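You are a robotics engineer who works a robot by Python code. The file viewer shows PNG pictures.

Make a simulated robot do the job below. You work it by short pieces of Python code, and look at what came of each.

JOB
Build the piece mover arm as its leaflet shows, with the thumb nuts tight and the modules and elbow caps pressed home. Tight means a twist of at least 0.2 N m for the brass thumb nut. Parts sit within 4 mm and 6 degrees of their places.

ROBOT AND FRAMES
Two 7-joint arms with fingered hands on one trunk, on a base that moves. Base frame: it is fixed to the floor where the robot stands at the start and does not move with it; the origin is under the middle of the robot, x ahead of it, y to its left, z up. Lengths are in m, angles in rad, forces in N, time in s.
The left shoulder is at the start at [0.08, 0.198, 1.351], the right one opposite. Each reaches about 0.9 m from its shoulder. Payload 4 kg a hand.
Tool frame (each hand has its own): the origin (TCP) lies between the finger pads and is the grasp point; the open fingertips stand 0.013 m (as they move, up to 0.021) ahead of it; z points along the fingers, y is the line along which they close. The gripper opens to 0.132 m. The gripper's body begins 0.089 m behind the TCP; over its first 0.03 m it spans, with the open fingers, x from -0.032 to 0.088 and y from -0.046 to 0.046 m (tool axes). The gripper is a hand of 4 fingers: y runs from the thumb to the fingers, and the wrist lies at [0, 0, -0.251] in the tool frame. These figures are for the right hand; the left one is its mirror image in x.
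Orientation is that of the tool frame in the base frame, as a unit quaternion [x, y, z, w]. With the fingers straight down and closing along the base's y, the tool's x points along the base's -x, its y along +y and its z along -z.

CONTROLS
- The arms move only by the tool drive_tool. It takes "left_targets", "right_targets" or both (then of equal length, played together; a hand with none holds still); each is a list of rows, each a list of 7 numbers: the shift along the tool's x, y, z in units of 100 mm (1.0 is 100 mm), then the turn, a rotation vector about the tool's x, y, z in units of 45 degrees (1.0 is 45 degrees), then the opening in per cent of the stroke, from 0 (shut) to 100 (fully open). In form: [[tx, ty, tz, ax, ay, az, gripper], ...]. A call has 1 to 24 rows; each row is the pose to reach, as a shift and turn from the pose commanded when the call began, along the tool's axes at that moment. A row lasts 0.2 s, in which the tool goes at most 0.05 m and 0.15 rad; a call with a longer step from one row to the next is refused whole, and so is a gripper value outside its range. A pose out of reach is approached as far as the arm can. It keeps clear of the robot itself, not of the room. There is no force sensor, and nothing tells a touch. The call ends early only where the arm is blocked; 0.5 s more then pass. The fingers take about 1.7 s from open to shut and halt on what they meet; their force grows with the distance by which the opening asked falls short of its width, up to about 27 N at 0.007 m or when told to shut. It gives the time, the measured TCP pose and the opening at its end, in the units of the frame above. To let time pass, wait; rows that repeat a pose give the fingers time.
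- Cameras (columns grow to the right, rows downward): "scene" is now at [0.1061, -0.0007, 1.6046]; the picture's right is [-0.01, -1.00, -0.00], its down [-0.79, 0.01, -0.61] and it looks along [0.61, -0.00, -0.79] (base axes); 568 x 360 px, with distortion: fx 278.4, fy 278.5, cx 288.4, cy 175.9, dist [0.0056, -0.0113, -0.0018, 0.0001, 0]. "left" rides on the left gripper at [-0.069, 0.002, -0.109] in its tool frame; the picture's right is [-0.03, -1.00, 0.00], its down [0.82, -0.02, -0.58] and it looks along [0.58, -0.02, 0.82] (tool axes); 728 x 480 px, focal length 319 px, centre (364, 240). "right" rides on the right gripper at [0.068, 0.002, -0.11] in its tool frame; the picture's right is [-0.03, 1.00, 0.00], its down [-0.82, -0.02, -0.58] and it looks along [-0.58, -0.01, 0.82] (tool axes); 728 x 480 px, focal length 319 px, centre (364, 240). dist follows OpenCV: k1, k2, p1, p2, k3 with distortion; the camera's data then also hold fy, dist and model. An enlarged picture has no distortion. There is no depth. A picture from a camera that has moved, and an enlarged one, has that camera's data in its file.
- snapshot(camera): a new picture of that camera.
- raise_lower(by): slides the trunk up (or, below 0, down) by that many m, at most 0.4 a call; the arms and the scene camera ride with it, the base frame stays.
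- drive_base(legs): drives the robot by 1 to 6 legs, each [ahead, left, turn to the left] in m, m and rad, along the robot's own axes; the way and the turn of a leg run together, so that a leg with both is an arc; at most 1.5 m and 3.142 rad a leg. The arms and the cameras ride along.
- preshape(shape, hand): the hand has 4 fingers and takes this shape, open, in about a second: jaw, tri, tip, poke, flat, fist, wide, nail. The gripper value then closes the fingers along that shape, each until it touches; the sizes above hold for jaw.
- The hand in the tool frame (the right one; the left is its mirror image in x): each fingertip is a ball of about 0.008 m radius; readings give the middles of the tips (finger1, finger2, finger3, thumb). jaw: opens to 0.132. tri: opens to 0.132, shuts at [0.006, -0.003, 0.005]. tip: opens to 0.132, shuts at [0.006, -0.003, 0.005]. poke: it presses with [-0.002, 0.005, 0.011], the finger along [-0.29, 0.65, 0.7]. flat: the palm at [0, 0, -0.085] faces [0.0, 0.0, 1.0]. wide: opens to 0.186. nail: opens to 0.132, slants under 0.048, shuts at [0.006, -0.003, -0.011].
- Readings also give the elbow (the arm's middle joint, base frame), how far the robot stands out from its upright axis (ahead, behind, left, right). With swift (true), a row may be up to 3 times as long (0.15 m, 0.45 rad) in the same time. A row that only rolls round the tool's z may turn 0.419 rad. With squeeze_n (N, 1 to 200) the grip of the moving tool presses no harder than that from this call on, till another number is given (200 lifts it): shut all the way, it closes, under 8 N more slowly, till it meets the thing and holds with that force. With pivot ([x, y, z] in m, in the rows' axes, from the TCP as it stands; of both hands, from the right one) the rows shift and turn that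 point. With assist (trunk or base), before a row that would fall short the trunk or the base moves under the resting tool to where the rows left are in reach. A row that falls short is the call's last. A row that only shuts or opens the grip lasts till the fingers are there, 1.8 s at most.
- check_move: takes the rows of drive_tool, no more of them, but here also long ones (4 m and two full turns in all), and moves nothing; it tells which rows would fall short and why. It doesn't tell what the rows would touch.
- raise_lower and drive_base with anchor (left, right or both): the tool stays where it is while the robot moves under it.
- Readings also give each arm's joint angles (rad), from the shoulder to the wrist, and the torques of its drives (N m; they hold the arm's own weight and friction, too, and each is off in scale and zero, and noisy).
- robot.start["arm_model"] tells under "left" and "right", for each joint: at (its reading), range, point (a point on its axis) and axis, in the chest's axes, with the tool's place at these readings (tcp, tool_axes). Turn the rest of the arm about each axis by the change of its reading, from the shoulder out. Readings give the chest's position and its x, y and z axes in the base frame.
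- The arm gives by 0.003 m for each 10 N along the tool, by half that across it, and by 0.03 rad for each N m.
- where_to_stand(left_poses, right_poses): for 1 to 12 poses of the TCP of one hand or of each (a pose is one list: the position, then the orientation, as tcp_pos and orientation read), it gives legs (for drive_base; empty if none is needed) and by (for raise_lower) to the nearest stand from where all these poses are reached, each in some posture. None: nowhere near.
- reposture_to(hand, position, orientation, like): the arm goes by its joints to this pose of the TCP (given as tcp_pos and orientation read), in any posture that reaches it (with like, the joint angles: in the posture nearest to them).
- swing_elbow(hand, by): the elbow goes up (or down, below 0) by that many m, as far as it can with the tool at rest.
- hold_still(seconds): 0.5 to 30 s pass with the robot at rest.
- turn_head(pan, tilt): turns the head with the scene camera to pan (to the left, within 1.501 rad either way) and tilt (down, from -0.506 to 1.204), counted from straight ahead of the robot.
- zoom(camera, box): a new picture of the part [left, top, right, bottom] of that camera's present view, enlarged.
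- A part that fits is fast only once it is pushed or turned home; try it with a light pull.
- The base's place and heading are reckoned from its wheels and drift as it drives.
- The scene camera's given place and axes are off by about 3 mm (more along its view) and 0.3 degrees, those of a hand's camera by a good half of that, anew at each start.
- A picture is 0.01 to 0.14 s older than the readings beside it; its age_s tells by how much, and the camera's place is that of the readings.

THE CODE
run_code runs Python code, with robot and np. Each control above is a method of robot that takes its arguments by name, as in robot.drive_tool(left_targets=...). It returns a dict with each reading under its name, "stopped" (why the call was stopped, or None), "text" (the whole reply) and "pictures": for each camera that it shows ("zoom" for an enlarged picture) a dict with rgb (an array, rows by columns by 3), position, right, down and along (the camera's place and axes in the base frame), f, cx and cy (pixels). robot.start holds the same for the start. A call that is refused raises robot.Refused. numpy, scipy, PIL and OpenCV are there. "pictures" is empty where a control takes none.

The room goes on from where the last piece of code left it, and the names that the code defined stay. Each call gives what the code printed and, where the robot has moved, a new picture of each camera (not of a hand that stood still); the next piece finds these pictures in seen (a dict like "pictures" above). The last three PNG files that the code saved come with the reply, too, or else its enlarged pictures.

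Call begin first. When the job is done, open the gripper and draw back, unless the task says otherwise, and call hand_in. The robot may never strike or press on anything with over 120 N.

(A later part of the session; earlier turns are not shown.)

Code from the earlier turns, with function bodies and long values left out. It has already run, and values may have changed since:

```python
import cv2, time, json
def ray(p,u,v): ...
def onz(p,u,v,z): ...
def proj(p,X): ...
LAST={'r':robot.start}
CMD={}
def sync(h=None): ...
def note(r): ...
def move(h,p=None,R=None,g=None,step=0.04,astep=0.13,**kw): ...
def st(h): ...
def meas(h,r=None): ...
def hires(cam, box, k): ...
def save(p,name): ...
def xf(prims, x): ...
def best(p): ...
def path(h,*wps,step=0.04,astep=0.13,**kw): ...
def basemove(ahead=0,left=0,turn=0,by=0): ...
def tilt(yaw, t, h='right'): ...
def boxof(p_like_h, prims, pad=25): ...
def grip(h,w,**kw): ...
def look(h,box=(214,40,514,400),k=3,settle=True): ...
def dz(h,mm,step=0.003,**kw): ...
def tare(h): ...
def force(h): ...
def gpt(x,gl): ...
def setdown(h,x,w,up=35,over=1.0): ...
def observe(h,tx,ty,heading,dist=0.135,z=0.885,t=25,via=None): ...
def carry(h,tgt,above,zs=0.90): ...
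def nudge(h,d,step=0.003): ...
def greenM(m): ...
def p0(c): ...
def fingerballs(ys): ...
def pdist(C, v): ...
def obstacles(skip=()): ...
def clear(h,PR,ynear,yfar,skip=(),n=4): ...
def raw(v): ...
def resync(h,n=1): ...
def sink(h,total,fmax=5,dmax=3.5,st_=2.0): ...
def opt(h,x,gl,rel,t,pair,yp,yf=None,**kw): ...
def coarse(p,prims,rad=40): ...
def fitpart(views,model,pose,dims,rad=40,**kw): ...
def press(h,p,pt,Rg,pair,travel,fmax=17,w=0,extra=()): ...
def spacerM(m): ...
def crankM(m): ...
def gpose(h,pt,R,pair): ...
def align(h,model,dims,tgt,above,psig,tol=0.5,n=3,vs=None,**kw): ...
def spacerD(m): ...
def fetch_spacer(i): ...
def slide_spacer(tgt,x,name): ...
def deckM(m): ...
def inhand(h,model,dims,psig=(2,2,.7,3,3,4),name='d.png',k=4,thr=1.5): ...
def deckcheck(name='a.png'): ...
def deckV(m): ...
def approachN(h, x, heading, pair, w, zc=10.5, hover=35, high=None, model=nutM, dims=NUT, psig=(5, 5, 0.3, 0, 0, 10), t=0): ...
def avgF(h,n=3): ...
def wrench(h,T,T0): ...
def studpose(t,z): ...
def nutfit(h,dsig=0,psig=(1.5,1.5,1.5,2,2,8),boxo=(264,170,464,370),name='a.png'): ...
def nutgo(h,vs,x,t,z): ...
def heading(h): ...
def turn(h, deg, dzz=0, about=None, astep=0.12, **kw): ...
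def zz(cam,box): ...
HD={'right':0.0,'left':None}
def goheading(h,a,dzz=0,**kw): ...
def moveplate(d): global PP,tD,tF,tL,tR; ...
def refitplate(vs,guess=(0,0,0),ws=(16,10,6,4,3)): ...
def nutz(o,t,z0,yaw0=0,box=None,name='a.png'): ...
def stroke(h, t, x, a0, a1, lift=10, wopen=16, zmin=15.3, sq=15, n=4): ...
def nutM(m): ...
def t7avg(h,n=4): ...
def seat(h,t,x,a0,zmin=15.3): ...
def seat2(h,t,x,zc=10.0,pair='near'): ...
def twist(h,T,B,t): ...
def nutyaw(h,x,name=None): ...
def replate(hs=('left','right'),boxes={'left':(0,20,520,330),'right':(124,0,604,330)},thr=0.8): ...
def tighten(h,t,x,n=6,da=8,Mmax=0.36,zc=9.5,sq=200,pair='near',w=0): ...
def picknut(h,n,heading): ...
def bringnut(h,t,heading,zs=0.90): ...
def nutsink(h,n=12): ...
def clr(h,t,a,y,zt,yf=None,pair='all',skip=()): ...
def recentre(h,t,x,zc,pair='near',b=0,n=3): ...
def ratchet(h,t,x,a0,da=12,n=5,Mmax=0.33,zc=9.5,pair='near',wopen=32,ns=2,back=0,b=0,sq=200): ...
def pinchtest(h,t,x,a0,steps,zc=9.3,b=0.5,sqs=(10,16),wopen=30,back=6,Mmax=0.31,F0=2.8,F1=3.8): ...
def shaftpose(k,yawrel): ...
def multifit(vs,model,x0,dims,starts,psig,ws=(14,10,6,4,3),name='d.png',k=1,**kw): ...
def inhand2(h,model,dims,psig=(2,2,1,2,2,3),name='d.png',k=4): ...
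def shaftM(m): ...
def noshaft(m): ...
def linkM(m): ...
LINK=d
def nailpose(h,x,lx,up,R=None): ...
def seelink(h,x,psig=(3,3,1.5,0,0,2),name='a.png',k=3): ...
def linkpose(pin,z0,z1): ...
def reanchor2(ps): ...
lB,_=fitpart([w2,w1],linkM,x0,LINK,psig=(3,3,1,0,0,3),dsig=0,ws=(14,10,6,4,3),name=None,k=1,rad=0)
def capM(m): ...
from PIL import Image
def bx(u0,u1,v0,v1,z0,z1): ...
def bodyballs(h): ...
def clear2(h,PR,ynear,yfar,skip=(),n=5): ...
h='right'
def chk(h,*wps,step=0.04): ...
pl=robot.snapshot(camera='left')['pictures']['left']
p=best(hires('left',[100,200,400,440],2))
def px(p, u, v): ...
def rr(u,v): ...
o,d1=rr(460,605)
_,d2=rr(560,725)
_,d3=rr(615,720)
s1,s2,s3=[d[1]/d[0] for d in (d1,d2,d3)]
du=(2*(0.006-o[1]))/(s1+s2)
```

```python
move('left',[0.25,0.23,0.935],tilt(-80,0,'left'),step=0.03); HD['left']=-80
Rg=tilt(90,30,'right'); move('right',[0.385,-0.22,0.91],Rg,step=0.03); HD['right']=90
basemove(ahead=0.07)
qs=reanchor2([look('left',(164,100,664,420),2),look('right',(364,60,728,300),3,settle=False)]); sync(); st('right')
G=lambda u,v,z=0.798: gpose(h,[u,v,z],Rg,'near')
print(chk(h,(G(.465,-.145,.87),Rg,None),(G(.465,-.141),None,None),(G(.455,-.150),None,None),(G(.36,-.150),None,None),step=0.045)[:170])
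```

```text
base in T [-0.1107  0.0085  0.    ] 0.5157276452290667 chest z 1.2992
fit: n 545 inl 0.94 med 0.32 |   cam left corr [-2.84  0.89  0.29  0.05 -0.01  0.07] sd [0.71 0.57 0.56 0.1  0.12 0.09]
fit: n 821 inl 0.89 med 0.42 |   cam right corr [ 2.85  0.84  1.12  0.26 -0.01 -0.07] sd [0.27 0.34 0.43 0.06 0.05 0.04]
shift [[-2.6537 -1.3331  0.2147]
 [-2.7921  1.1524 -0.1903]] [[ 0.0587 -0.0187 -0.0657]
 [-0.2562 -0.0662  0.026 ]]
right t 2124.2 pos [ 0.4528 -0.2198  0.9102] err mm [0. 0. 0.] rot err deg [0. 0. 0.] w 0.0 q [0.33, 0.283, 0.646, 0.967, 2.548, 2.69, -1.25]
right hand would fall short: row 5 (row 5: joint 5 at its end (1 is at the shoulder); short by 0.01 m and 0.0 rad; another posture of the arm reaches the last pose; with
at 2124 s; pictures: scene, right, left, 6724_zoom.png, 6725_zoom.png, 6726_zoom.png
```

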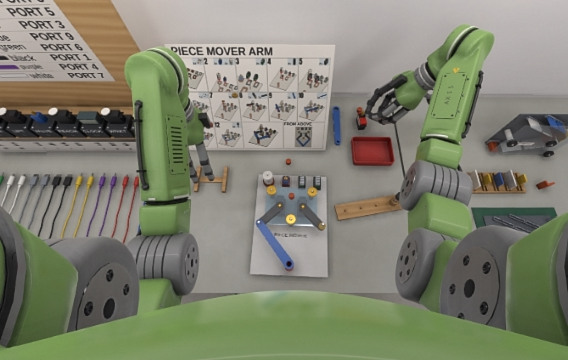

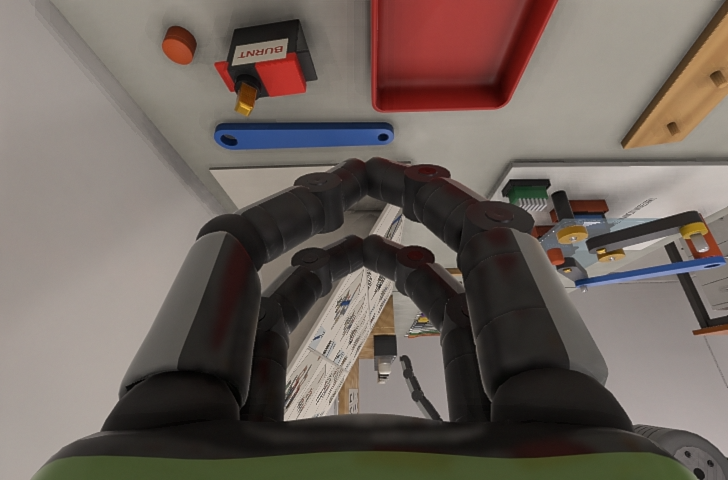

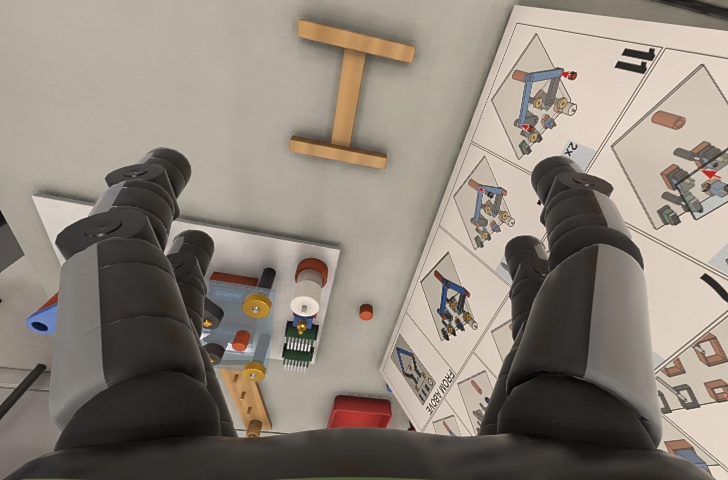

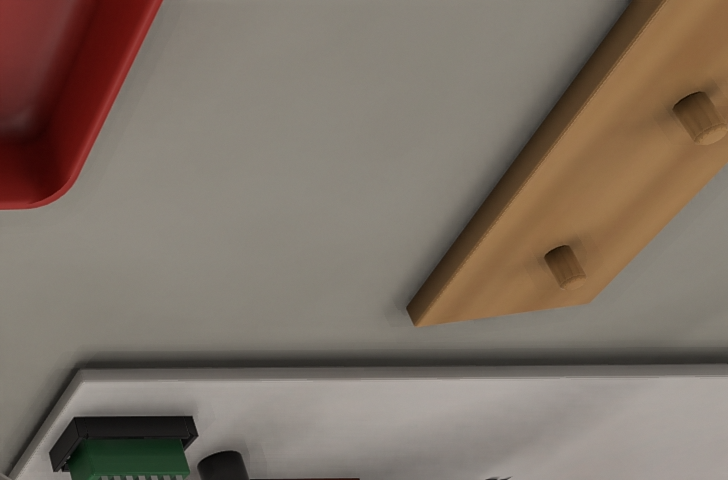

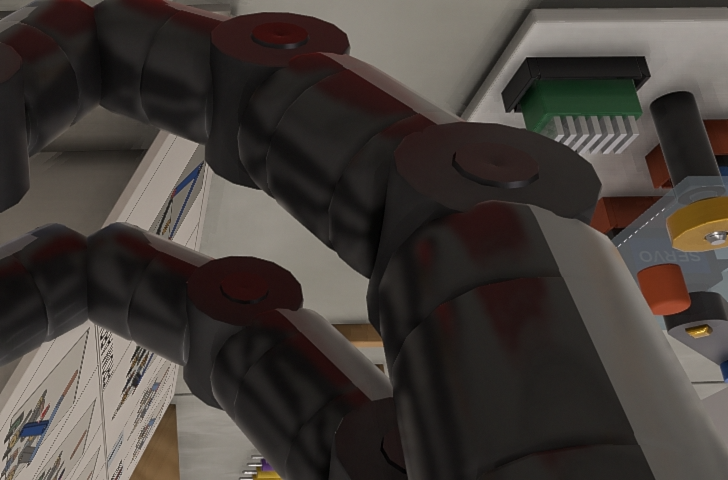

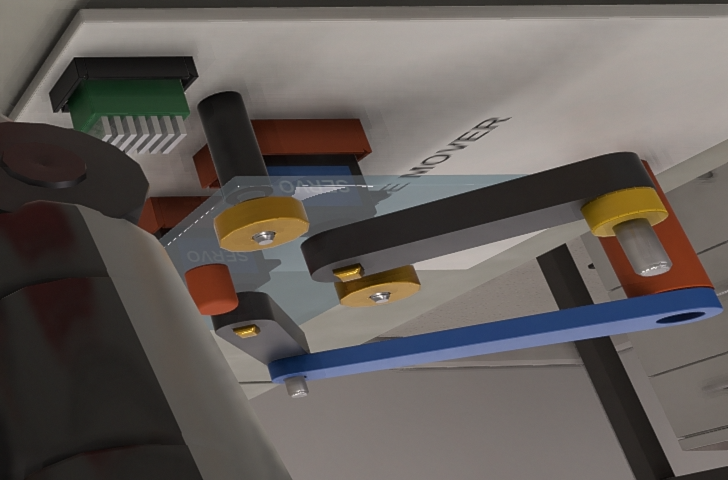

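```python
p,lB=seelink(h,np.array(lB,float),psig=(4,4,0.5,0,0,2)); print(lB)
for t,u in [(28,.455),(26,.455),(24,.455),(24,.465)]:
    Rg=tilt(90,t,h); print(t,u,chk(h,(G(u,-.150,.87),Rg,None),(G(u,-.141),None,None),(G(u-.01,-.149),None,None),(G(.36,-.149),None,None),step=0.02)[:130]); print('   ',clear2(h,(G(u,-.141),Rg),8,8,skip=('link2',),n=4),clear2(h,(G(.43,-.149),Rg),8,8,skip=('link2',),n=3))
```

```text
fit: n 280 inl 1.00 med 0.40 | pose [ 436.42 -137.7   780.12    0.      0.     -0.9 ] sd [0.13 0.28 0.23 0.   0.   0.09] 
[ 436.4189 -137.6987  780.1199    0.        0.       -0.8976]
28 0.455 every row is in reach
    {'f:leaflet': 3.7, 'f:table': 6.1, 'f:tray': 15.0, 'f:burnt': 29.2} {'f:table': 6.1, 'f:leaflet': 11.7, 'f:tray': 12.2}
26 0.455 every row is in reach
    {'f:leaflet': 3.3, 'f:table': 6.1, 'f:tray': 13.3, 'f:burnt': 31.0} {'f:table': 6.1, 'f:leaflet': 11.3, 'f:tray': 12.6}
24 0.455 every row is in reach
    {'f:leaflet': 3.0, 'f:table': 6.1, 'f:tray': 13.8, 'f:burnt': 32.9} {'f:table': 6.1, 'f:leaflet': 11.0, 'f:tray': 13.0}
24 0.465 every row is in reach
    {'f:leaflet': 3.9, 'f:table': 6.1, 'f:tray': 13.8, 'f:burnt': 26.4} {'f:table': 6.1, 'f:leaflet': 11.0, 'f:tray': 13.0}
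at 2125 s; pictures: scene, a.png
```

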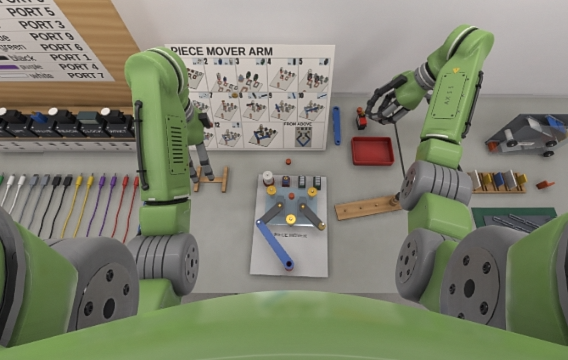

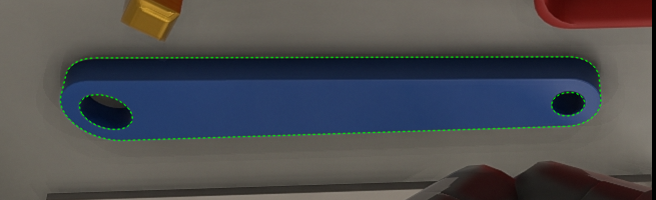

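```python
Rg=tilt(90,28,h)
path(h,(G(.456,-.160,.87),Rg,None),step=0.02); move(h,G(.456,-.152,.815),step=0.01); move(h,G(.456,-.1425,.8035),step=0.004)
p,y=seelink(h,lB,psig=(4,4,1.5,0,0,2)); print(y-lB); st(h)
q=look(h,(214,60,514,330),3); save(q,'b.png')
```

```text
fit: n 526 inl 0.73 med 0.62 | pose [ 434.96 -137.64  780.06    0.      0.     -1.04] sd [0.07 0.08 0.07 0.   0.   0.04] 
[-1.4621  0.0591 -0.0613  0.      0.     -0.1377]
right t 2130.1 pos [ 0.4565 -0.1288  0.8156] err mm [-0.181   0.1208 -0.7652] rot err deg [ 0.1463 -0.3883 -0.3489] w 0.0 q [0.14, 0.288, 0.365, 1.075, 2.868, 2.192, -0.81]
at 2131 s; pictures: scene, right, a.png, b.png
```

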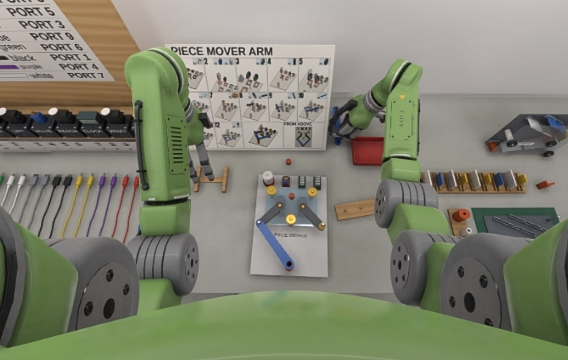

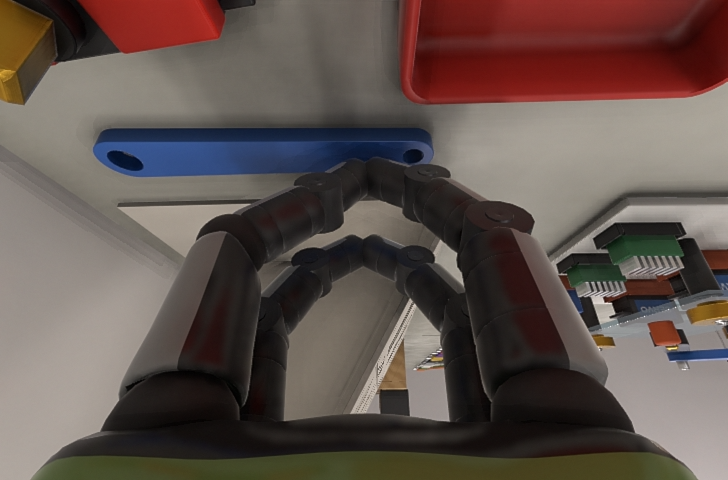

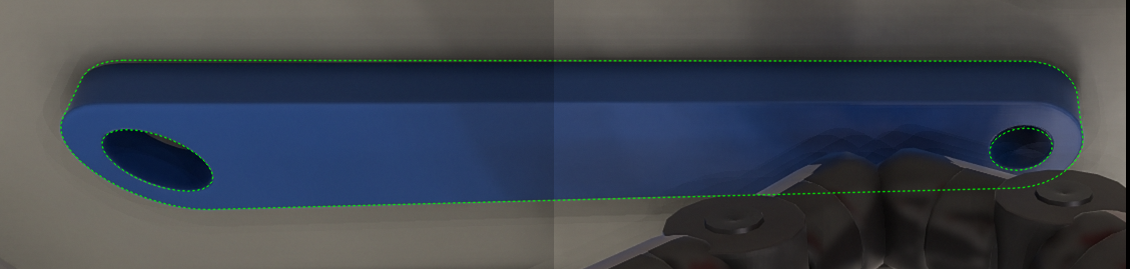

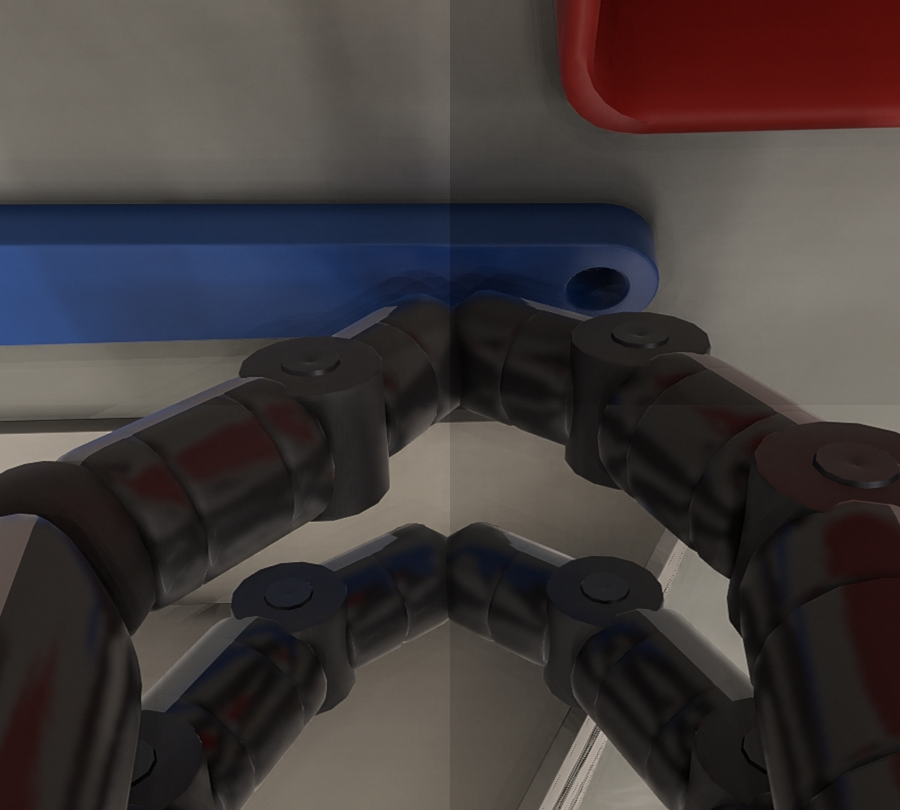

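```python
note(robot.hold_still(seconds=0.5)); tare(h); dz(h,-2.5)
for i in range(7):
    dz(h,-1.0); note(robot.hold_still(seconds=0.5)); F=force(h); e=(meas(h)[0]-CMD[h][0])*1000; print(i,F.round(1),e.round(1))
    if F[2]>4 and i>1: break
nudge(h,[-12,-5,0],step=0.003); print(force(h).round(1))
p,y=seelink(h,lB+[-12,-5,0,0,0,3],psig=(6,6,1.5,0,0,4)); print(y-lB); st(h)
```

```text
0 [ 0.7  0.6 -1. ] [ 1.2 -0.1 -0.5]
1 [0.3 0.3 0. ] [ 0.3 -0.9 -0.9]
2 [0.4 0.6 1.8] [ 0.3 -0.9  0. ]
3 [0.  0.7 3.9] [ 0.2 -0.9  0.9]
4 [-1.1  0.4  6. ] [ 0.3 -0.9  1.9]
[1.7 0.  4.9]
fit: n 513 inl 0.47 med 1.06 | pose [ 432.73 -138.27  779.11    0.      0.     -0.29] sd [0.14 0.2  0.15 0.   0.   0.05] 
[-3.6839 -0.576  -1.0053  0.      0.      0.6085]
right t 2138.5 pos [ 0.4478 -0.1334  0.8108] err mm [3.0925 0.5155 1.9348] rot err deg [ 0.1602 -0.5449 -0.388 ] w 0.0 q [0.152, 0.251, 0.37, 1.131, 2.843, 2.234, -0.836]
at 2138 s; pictures: scene, right, a.png
```

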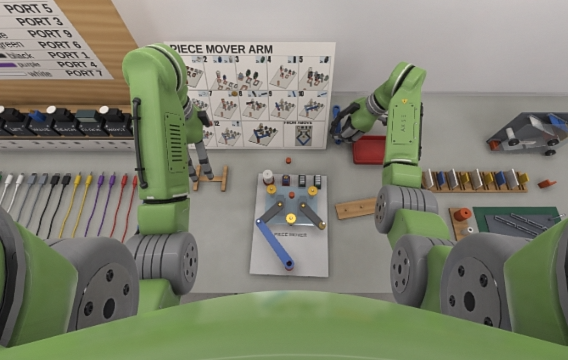

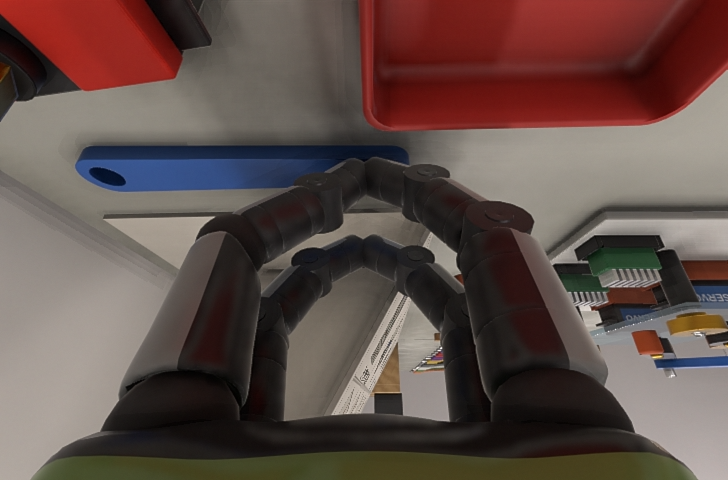

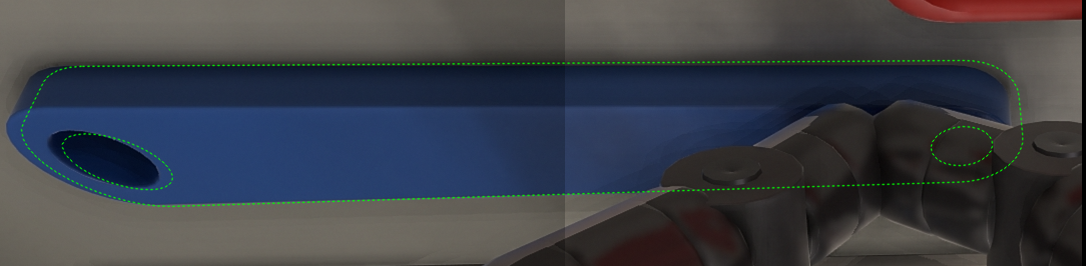

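```python
dz(h,8,tol=0.02)
p,lB=seelink(h,lB,psig=(3,3,1.5,0,0,2)); print(lB)
print(np.array(LAST['r']['right_fingertips'])*1000)
hole=np.r_[lB[:2]/1000,0.797]
for hd in (75,90,105,120):
  for t in (28,34):
    Rg=tilt(hd,t,h); sy=np.sign(Rg.apply([0,1,0])[0]); yy=11
    T_=lambda pt: np.array(pt)-Rg.apply([0.018,0.0007+sy*yy/1000,0.005])
    print(hd,t,sy,clear2(h,(T_(hole),Rg),yy,yy,skip=('link2',),n=3),clear2(h,(T_(hole+[-.02,-.008,0]),Rg),yy,yy,skip=('link2',),n=3),chk(h,(T_(hole+[0,0,.02]),Rg,None),(T_(hole),None,None),(T_(hole+[-.09,-.01,0]),None,None),step=0.03)[:60])
```

```text
fit: n 502 inl 0.75 med 0.19 | pose [ 435.38 -135.74  778.04    0.      0.     -0.95] sd [0.14 0.13 0.11 0.   0.   0.04] 
[ 435.3841 -135.741   778.0379    0.        0.       -0.9485]
[[ 17.7   4.7   4.6]
 [-18.    3.2   5.3]
 [-17.7  -5.7   5. ]
 [ 18.2  -4.3   4.9]]
75 28 -1.0 {'f:leaflet': -4.6, 'f:table': 5.1, 'f:tray': 14.4} {'f:table': 5.1, 'f:leaflet': 8.1, 'f:tray': 11.7} right hand would fall short: row 4 (row 4: joint 5 at its en
75 34 -1.0 {'f:leaflet': -1.9, 'f:table': 5.2, 'f:tray': 13.7} {'f:table': 5.2, 'f:tray': 9.5, 'f:leaflet': 9.5} right hand would fall short: row 2, 3, 4, 5, 6, 7, 8 (row 2:
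90 28 -1.0 {'f:leaflet': -1.6, 'f:table': 5.1, 'f:tray': 15.7} {'f:table': 5.1, 'f:leaflet': 7.6, 'f:tray': 14.0} every row is in reach
90 34 -1.0 {'f:leaflet': -0.1, 'f:table': 5.2, 'f:tray': 13.3} {'f:table': 5.2, 'f:leaflet': 9.9, 'f:tray': 13.7} right hand would fall short: row 2 (row 2: joint 5 at its en
105 28 -1.0 {'f:leaflet': -0.5, 'f:table': 5.1, 'f:tray': 13.8} {'f:table': 5.1, 'f:tray': 7.4, 'f:leaflet': 9.8} every row is in reach
105 34 -1.0 {'f:leaflet': 0.8, 'f:table': 5.2, 'f:tray': 11.4} {'f:table': 5.2, 'f:tray': 5.3, 'f:leaflet': 12.8} every row is in reach
120 28 -1.0 {'f:leaflet': -0.9, 'f:table': 5.1, 'f:tray': 6.5} {'f:tray': -0.5, 'f:table': 5.1, 'f:leaflet': 11.3} every row is in reach
120 34 -1.0 {'f:leaflet': 2.0, 'f:tray': 4.6, 'f:table': 5.2} {'f:tray': -1.5, 'f:table': 5.2, 'f:leaflet': 13.5} every row is in reach
at 2140 s; pictures: scene, right, a.png
```

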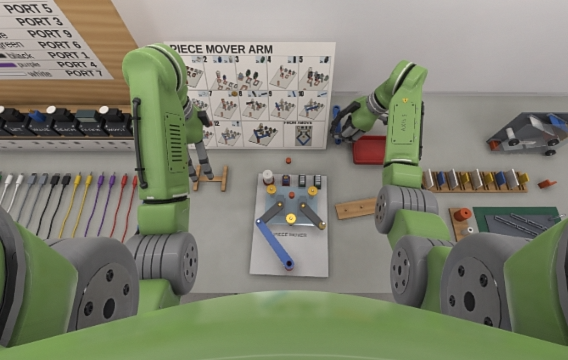

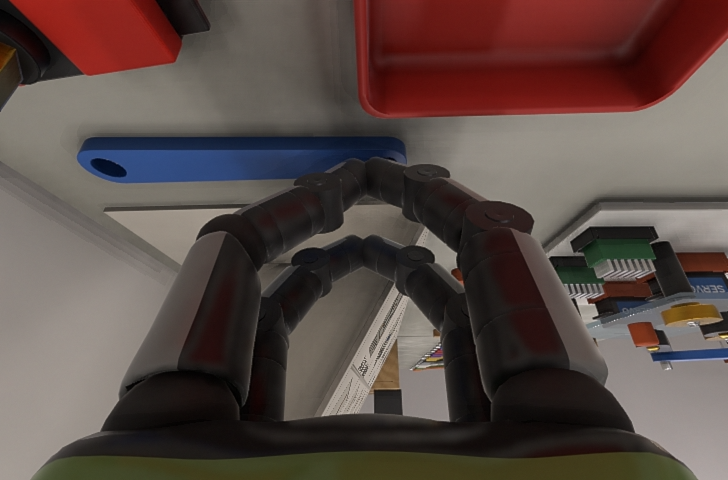

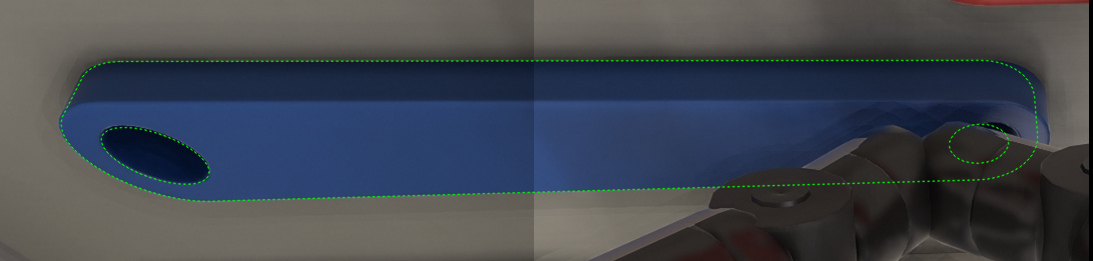

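```python
Rg=tilt(105,32,h); sy=-1; yy=11
T_=lambda pt,R=None: np.array(pt)-(Rg if R is None else R).apply([0.018,0.0007+sy*yy/1000,0.005])
dz(h,25,step=0.01); move(h,T_([0.435,-0.160,0.835]),Rg,step=0.01); grip(h,6); print(np.array(LAST['r']['right_fingertips'])*1000)
lB=np.array([435,-138.2,780.8,0,0,-1.0]); p,lB=seelink(h,lB,psig=(3,3,1.0,0,0,2)); print(lB)
q=look(h,(64,60,564,420),2)
edge=[('loop',np.array([[408,-95,784.3],[599,-95,784.3],[599,-95,784.3],[408,-95,784.3]])/1000),('loop',np.array([[408,-95,781.3],[584,-95,1081],[408,-95,781.3]])/1000)]
im=q['rgb'].copy()
for a,b in [([408,-95,784.3],[599,-95,784.3]),([408,-95,781.3],[490,-95,920])]:
    for t in np.linspace(0,1,40):
        uv=proj(q,((np.array(a)*(1-t)+np.array(b)*t)/1000)[None])[0]; cv2.circle(im,(int(uv[0]),int(uv[1])),1,(0,255,0),-1)
save(im,'b.png')
```

```text
[[ 18.   11.6   5. ]
 [-18.2  11.    4.8]
 [-17.9 -10.9   5.6]
 [ 17.9 -10.9   4.7]]
fit: n 540 inl 0.84 med 0.11 | pose [ 435.7  -136.32  778.3     0.      0.     -0.95] sd [0.14 0.15 0.14 0.   0.   0.03] 
[ 435.6967 -136.3224  778.3034    0.        0.       -0.9529]
at 2145 s; pictures: scene, right, a.png, b.png
```

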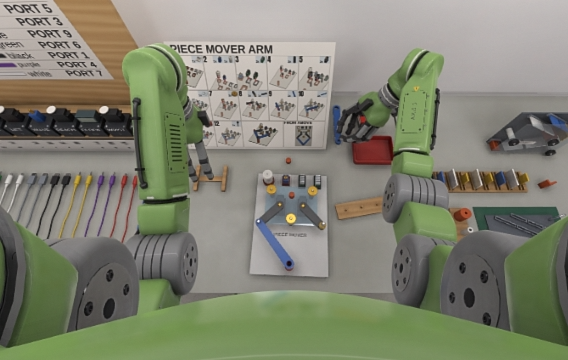

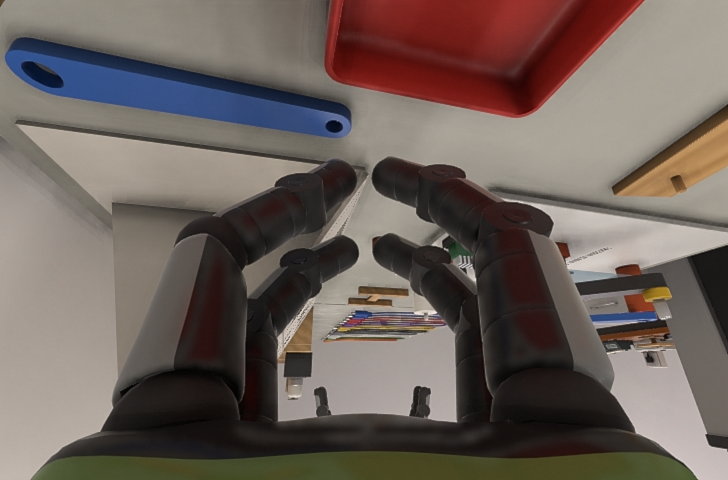

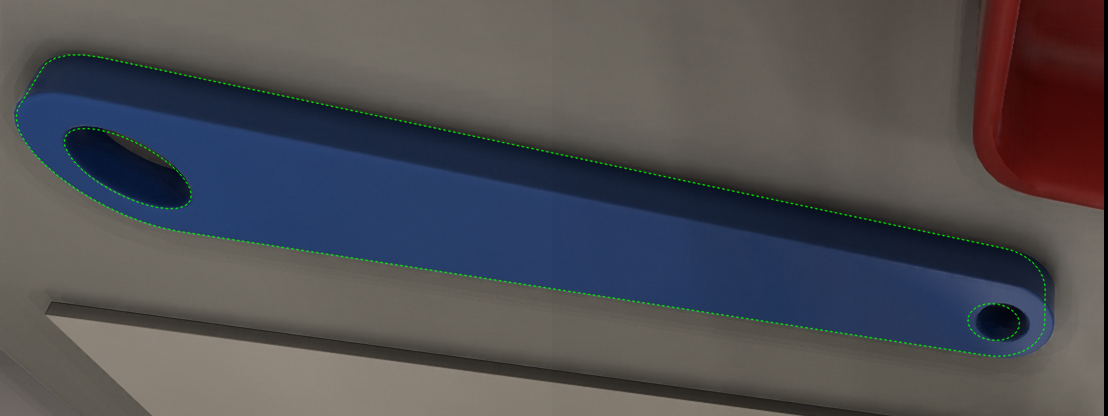

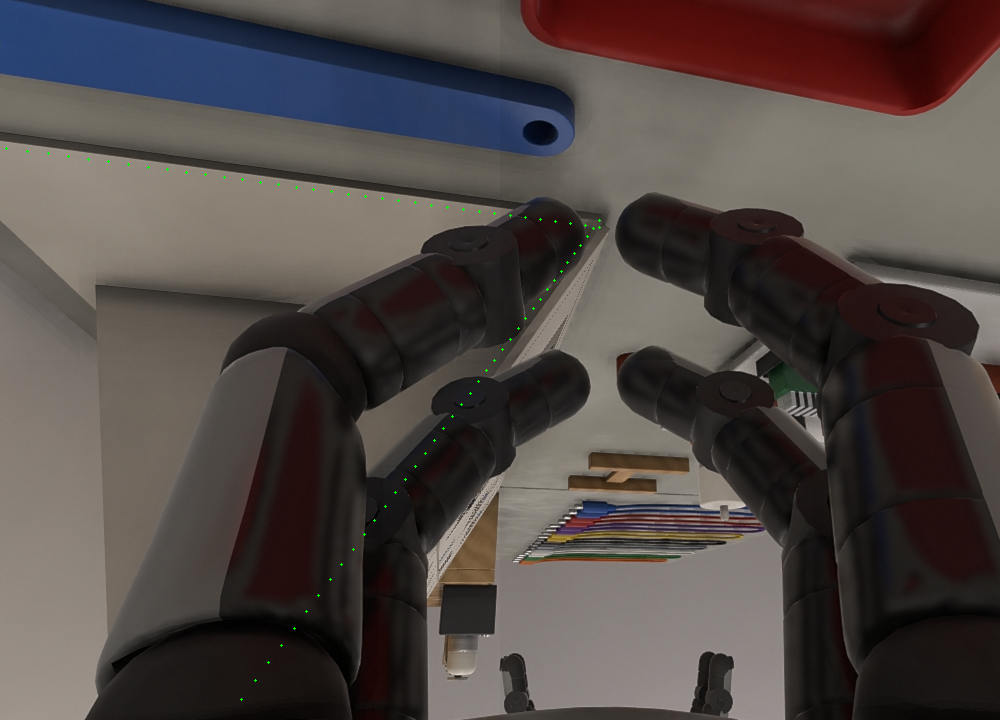

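```python
ST=[np.array([a,0,0,0,0,0.]) for a in (0,-1.5,1.5)]
def seelink2(h,x,psig=(3,3,1.0,0,0,2),name='a.png',k=3,ws=(14,10,6,4,3)):
    p=look(h,boxof(h,xf(linkM(LINK),x),20),k); p['occ']=p['own']
    y=multifit([p],linkM,x,LINK,ST,psig,name=name,ws=ws); return p,y
lB=multifit([p],linkM,np.array([434.5,-138.2,780.5,0,0,-1.0]),LINK,ST,(2,2,0.5,0,0,1),name='a.png'); print(lB)
hole=np.r_[lB[:2]/1000,0.797]
print(clear2(h,(T_(hole),Rg),yy,yy,skip=('link2',),n=3))
```

```text
fit: n 540 inl 0.84 med 0.12 | pose [ 435.64 -136.38  778.36    0.      0.     -0.95] sd [0.14 0.15 0.14 0.   0.   0.03] 
[ 435.6381 -136.3801  778.3614    0.        0.       -0.9539]
{'f:leaflet': 1.0, 'f:table': 5.1, 'f:tray': 11.8}
at 2145 s; pictures: a.png
```

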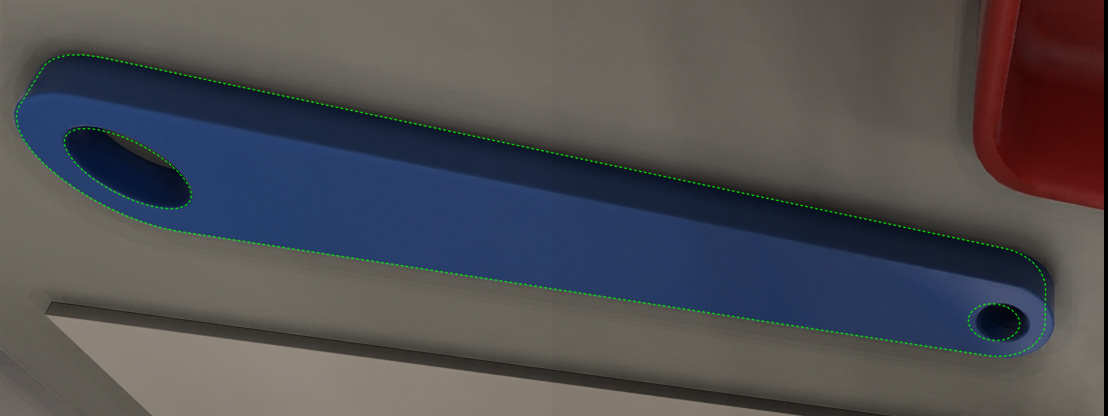

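```python
hc=onz(q,540,132.5,0.7885); print(hc, onz(q,100,148,0.7835),onz(q,400,193,0.7835))
hole=np.r_[hc[:2],0.797]; print(clear2(h,(T_(hole),Rg),yy,yy,skip=('link2',),n=3))
move(h,T_(hole+[0,-0.008,0.012]),step=0.008); move(h,T_(hole+[0,-0.001,0.004]),step=0.003)
note(robot.hold_still(seconds=0.6)); tare(h); st(h)
q2=look(h,(264,90,464,290),4); 
tipc=meas(h)[0]+meas(h)[1].apply(np.array(LAST['r']['right_fingertips'][3])); print('tip',tipc*1000)
im=q2['rgb'].copy()
for pt,c in ((np.r_[tipc[:2],0.7885],(255,255,0)),(hc,(0,255,0)),(tipc,(255,0,0))):
    uv=proj(q2,np.array(pt)[None])[0]; cv2.circle(im,(int(uv[0]),int(uv[1])),3,c,-1)
save(im,'b.png')
```

```text
[ 0.4344 -0.1386  0.7885] [ 0.5505 -0.0998  0.7835] [ 0.4713 -0.0979  0.7835]
{'f:leaflet': 3.2, 'f:table': 5.1, 'f:tray': 10.1}
right t 2148.3 pos [ 0.4207 -0.1307  0.8139] err mm [-0.515  -0.5519 -0.8788] rot err deg [-0.104  -0.4954 -0.0361] w 0.0061 q [0.162, 0.269, 0.415, 1.023, 2.749, 2.428, -1.22]
tip [ 434.605  -140.1288  800.5657]
at 2149 s; pictures: scene, right, b.png
```

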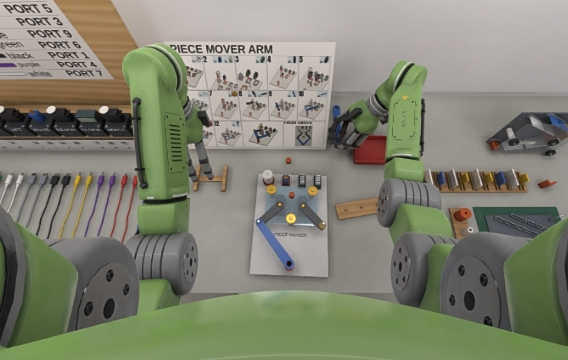

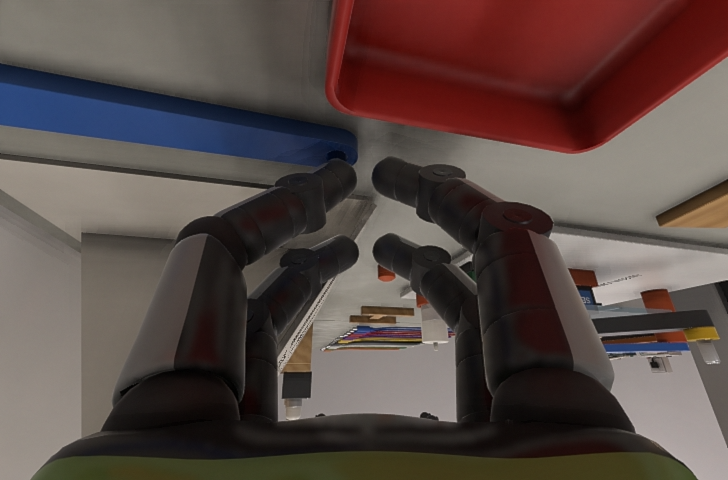

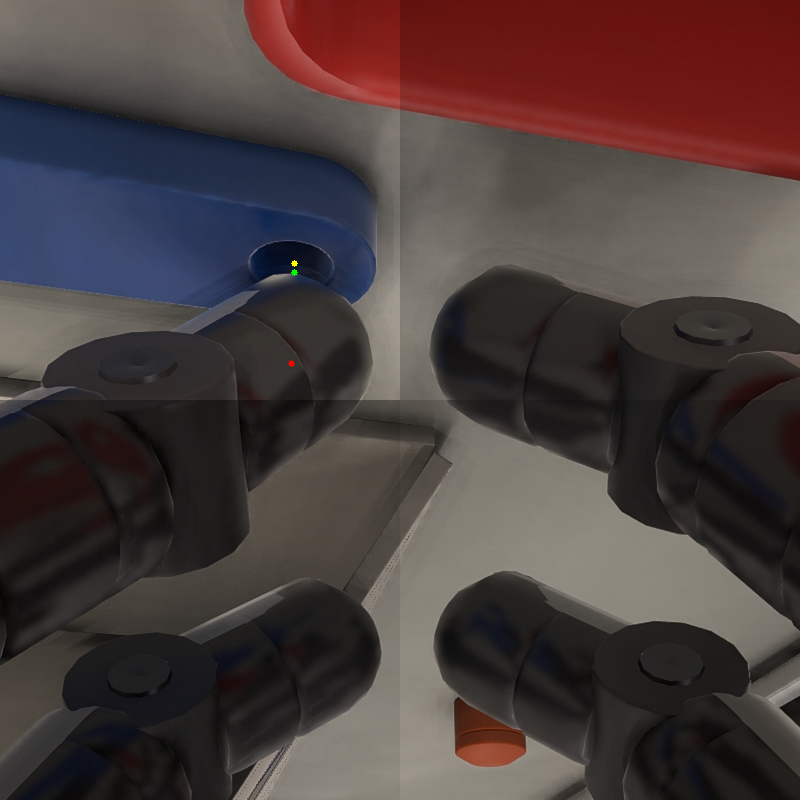

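```python
dz(h,-1.5)
for i in range(8):
    dz(h,-1.0); note(robot.hold_still(seconds=0.5)); F=force(h); e=(meas(h)[0]-CMD[h][0])*1000; print(i,F.round(1),e.round(1),round(meas(h)[0][2]*1000,1))
    if F[2]>4 and i>1: break
nudge(h,[-14,-4,0],step=0.003); print(force(h).round(1)); st(h)
q2=look(h,(164,60,464,290),3); save(q2,'b.png')
```

```text
0 [-0.4 -0.1 -0.4] [ 0.3  0.3 -1.6] 810.7
1 [ 0.3  0.2 -0.1] [-0.2  0.4 -0.4] 810.9
2 [ 0.  -0.2  0.1] [ 0.1  0.8 -0.4] 809.9
3 [-0.6 -0.   1.4] [0.5 0.4 0.4] 809.7
4 [-1.  -0.1  2.7] [0.5 0.6 0.7] 809.0
5 [-1.  -1.2  4.5] [ 1.8 -0.4  2.7] 810.0
[ 2.9 -0.1  3.6]
right t 2156.8 pos [ 0.4089 -0.1347  0.8101] err mm [ 1.7103 -0.5839  2.8212] rot err deg [-0.1787 -0.8773  0.0322] w 0.0062 q [0.175, 0.215, 0.436, 1.063, 2.735, 2.442, -1.243]
at 2158 s; pictures: scene, right, b.png
```

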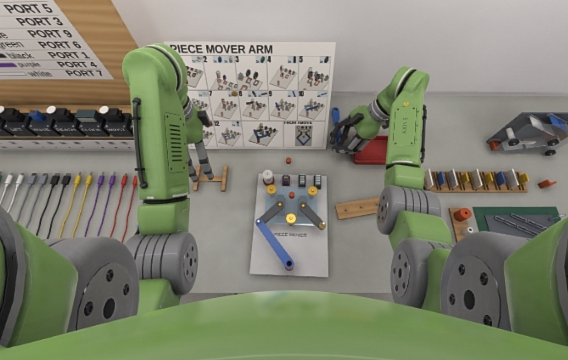

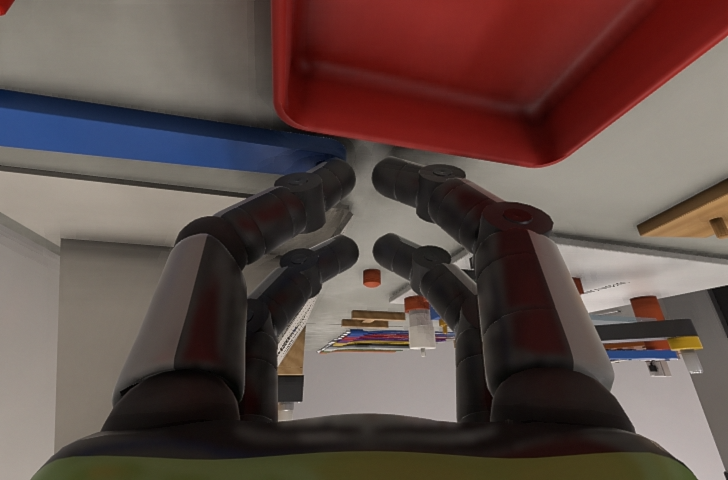

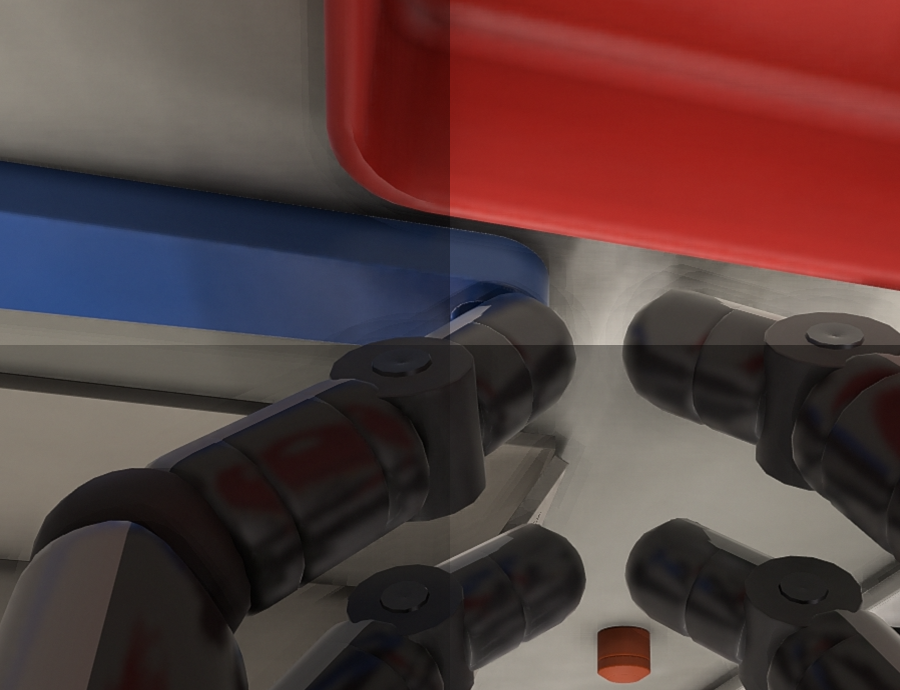

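```python
nudge(h,[-30,-1,0],step=0.003); print(force(h).round(1)); st(h)
q2=look(h,(164,60,464,290),3); save(q2,'b.png')
```

```text
[ 2.8 -0.7  5.8]
right t 2160.0 pos [ 0.379  -0.1359  0.8091] err mm [ 1.8504 -0.7495  1.8212] rot err deg [-0.1787 -0.8773  0.0322] w 0.0073 q [0.187, 0.084, 0.504, 1.159, 2.686, 2.513, -1.29]
at 2161 s; pictures: scene, right, b.png
```

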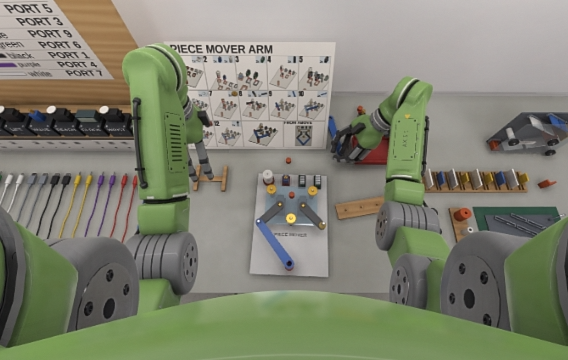

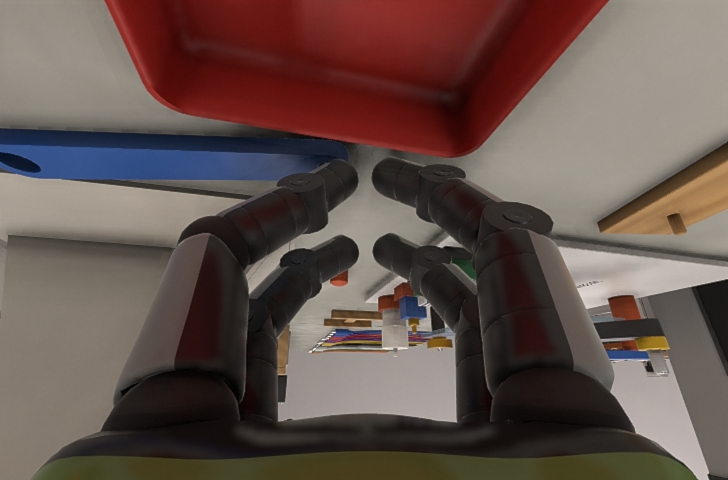

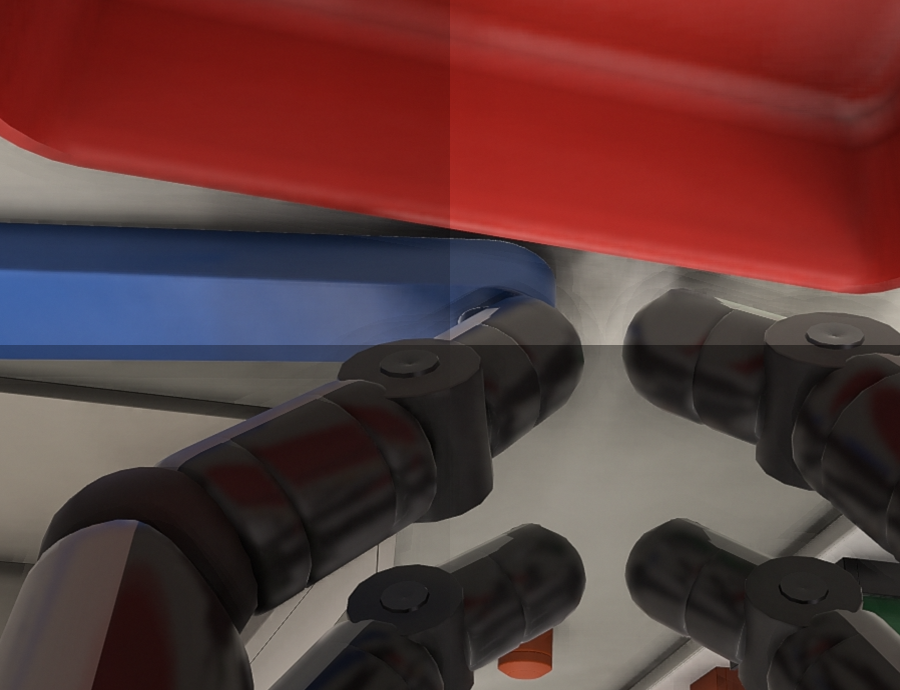

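```python
for du in (-30,-60,-90,-110): print(du,clear2(h,(CMD[h][0]+[du/1000,0,0.002],CMD[h][1]),yy,yy,skip=('link2',),n=4))
nudge(h,[-30,0,0.6],step=0.003); print(force(h).round(1)); st(h)
q2=look(h,(0,60,464,290),2); save(q2,'b.png')
```

```text
-30 {'f:table': 3.6, 'f:tray': 14.6, 'f:plate': 17.3, 'f:g2': 33.6}
-60 {'f:table': 3.6, 'f:tray': 14.6, 'f:plate': 17.3, 'f:g2': 27.9}
-90 {'f:table': 3.6, 'b:tool': 14.3, 'f:rack': 14.4, 'f:tray': 14.6}
-110 {'f:table': 3.6, 'f:rack': 10.3, 'b:tool': 12.0, 'f:plate': 17.3}
[ 5.2 -0.6  7.4]
right t 2163.1 pos [ 0.3497 -0.1366  0.8094] err mm [ 2.5285 -1.5143  1.5212] rot err deg [-0.1713 -1.0118 -0.0936] w 0.0059 q [0.199, -0.04, 0.567, 1.248, 2.639, 2.576, -1.335]
at 2164 s; pictures: scene, right, b.png
```

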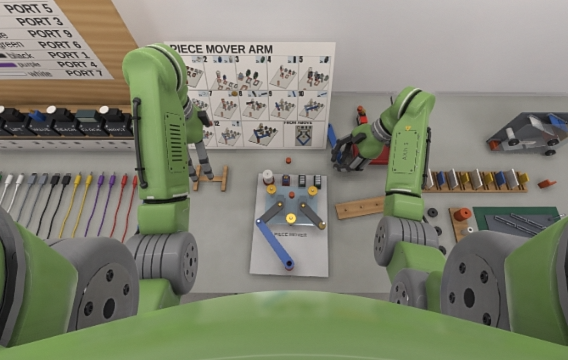

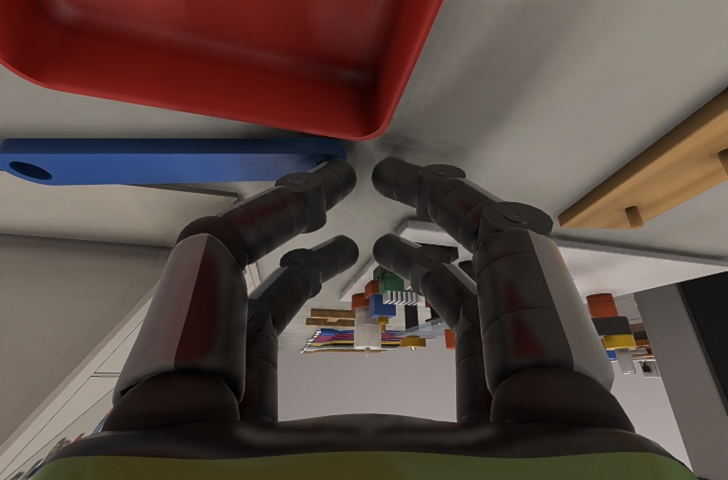

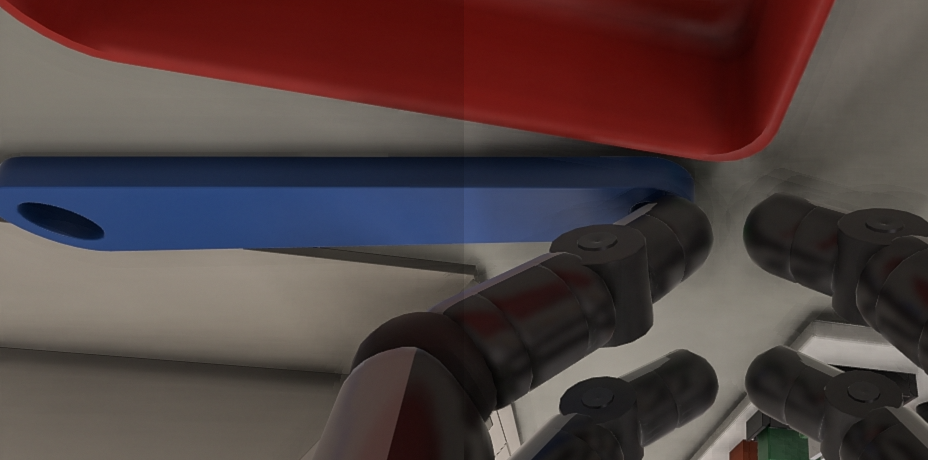

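```python
q2['occ']=q2['own']
y=multifit([q2],linkM,np.array([367,-143,780.5,0,0,13.]),LINK,[np.array([a,b,0,0,0,c]) for a in(0,) for b in (0,) for c in (-3,0,3)],(3,3,0.7,0,0,3),name='a.png'); print(y, gpt(y,[125,11.4,0]))
```

```text
fit: n 287 inl 0.93 med 0.25 | pose [ 367.13 -140.37  778.74    0.      0.     14.69] sd [0.18 0.25 0.17 0.   0.   0.09] 
[ 367.1338 -140.3658  778.7382    0.        0.       14.691 ] [ 0.4852 -0.0976  0.7787]
at 2164 s; pictures: a.png
```

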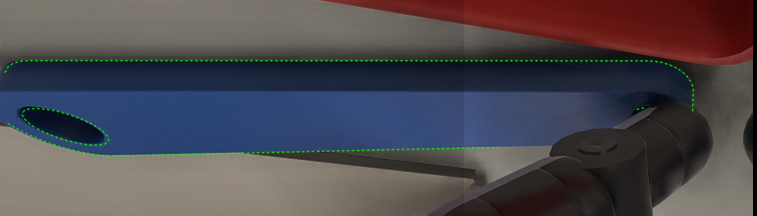

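```python
tip0=CMD[h][0]+CMD[h][1].apply([0.018,0.0007+sy*yy/1000,0.005]); print(tip0)
R2=tilt(92,25,h)
for du in (-30,-60,-80): print(du,clear2(h,(T_(tip0+[du/1000,-.004,0.002],R2),R2),yy,yy,skip=('link2',),n=4))
wps=[]
for k in np.linspace(0,1,11)[1:]:
    Rk=tilt(105-13*k,32-7*k,h); wps.append((T_(tip0+np.array([-0.030,-0.003,0])*k,Rk),Rk,None))
path(h,*wps); st(h)
q2=look(h,(0,60,464,290),2); q2['occ']=q2['own']
y=multifit([q2],linkM,np.array([337,-144,780.,0,0,7.]),LINK,[np.array([0,0,0,0,0,c]) for c in (-6,-3,0,3,6)],(3,3,0.7,0,0,3),name='a.png'); print(y, gpt(y,[125,11.4,0]))
```

```text
[ 0.3604 -0.1446  0.7941]
-30 {'f:table': 4.2, 'f:tray': 13.8, 'f:plate': 14.0, 'b:tool': 26.3}
-60 {'f:table': 4.2, 'b:tool': 11.2, 'f:plate': 14.0, 'f:rack': 14.6}
-80 {'b:tool': 3.4, 'f:table': 4.2, 'f:rack': 10.4, 'f:plate': 14.0}
right t 2166.0 pos [ 0.3212 -0.134   0.8089] err mm [ 1.5977 -0.1957  2.6613] rot err deg [ 0.0292 -0.6459  0.1735] w 0.0064 q [0.168, -0.23, 0.564, 1.531, 2.653, 2.45, -1.0]
fit: n 220 inl 0.97 med 0.19 | pose [ 335.99 -144.63  778.81    0.      0.     14.35] sd [0.18 0.19 0.16 0.   0.   0.08] 
[ 335.9912 -144.6297  778.809     0.        0.       14.3507] [ 0.4543 -0.1026  0.7788]
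at 2167 s; pictures: scene, right, a.png
```

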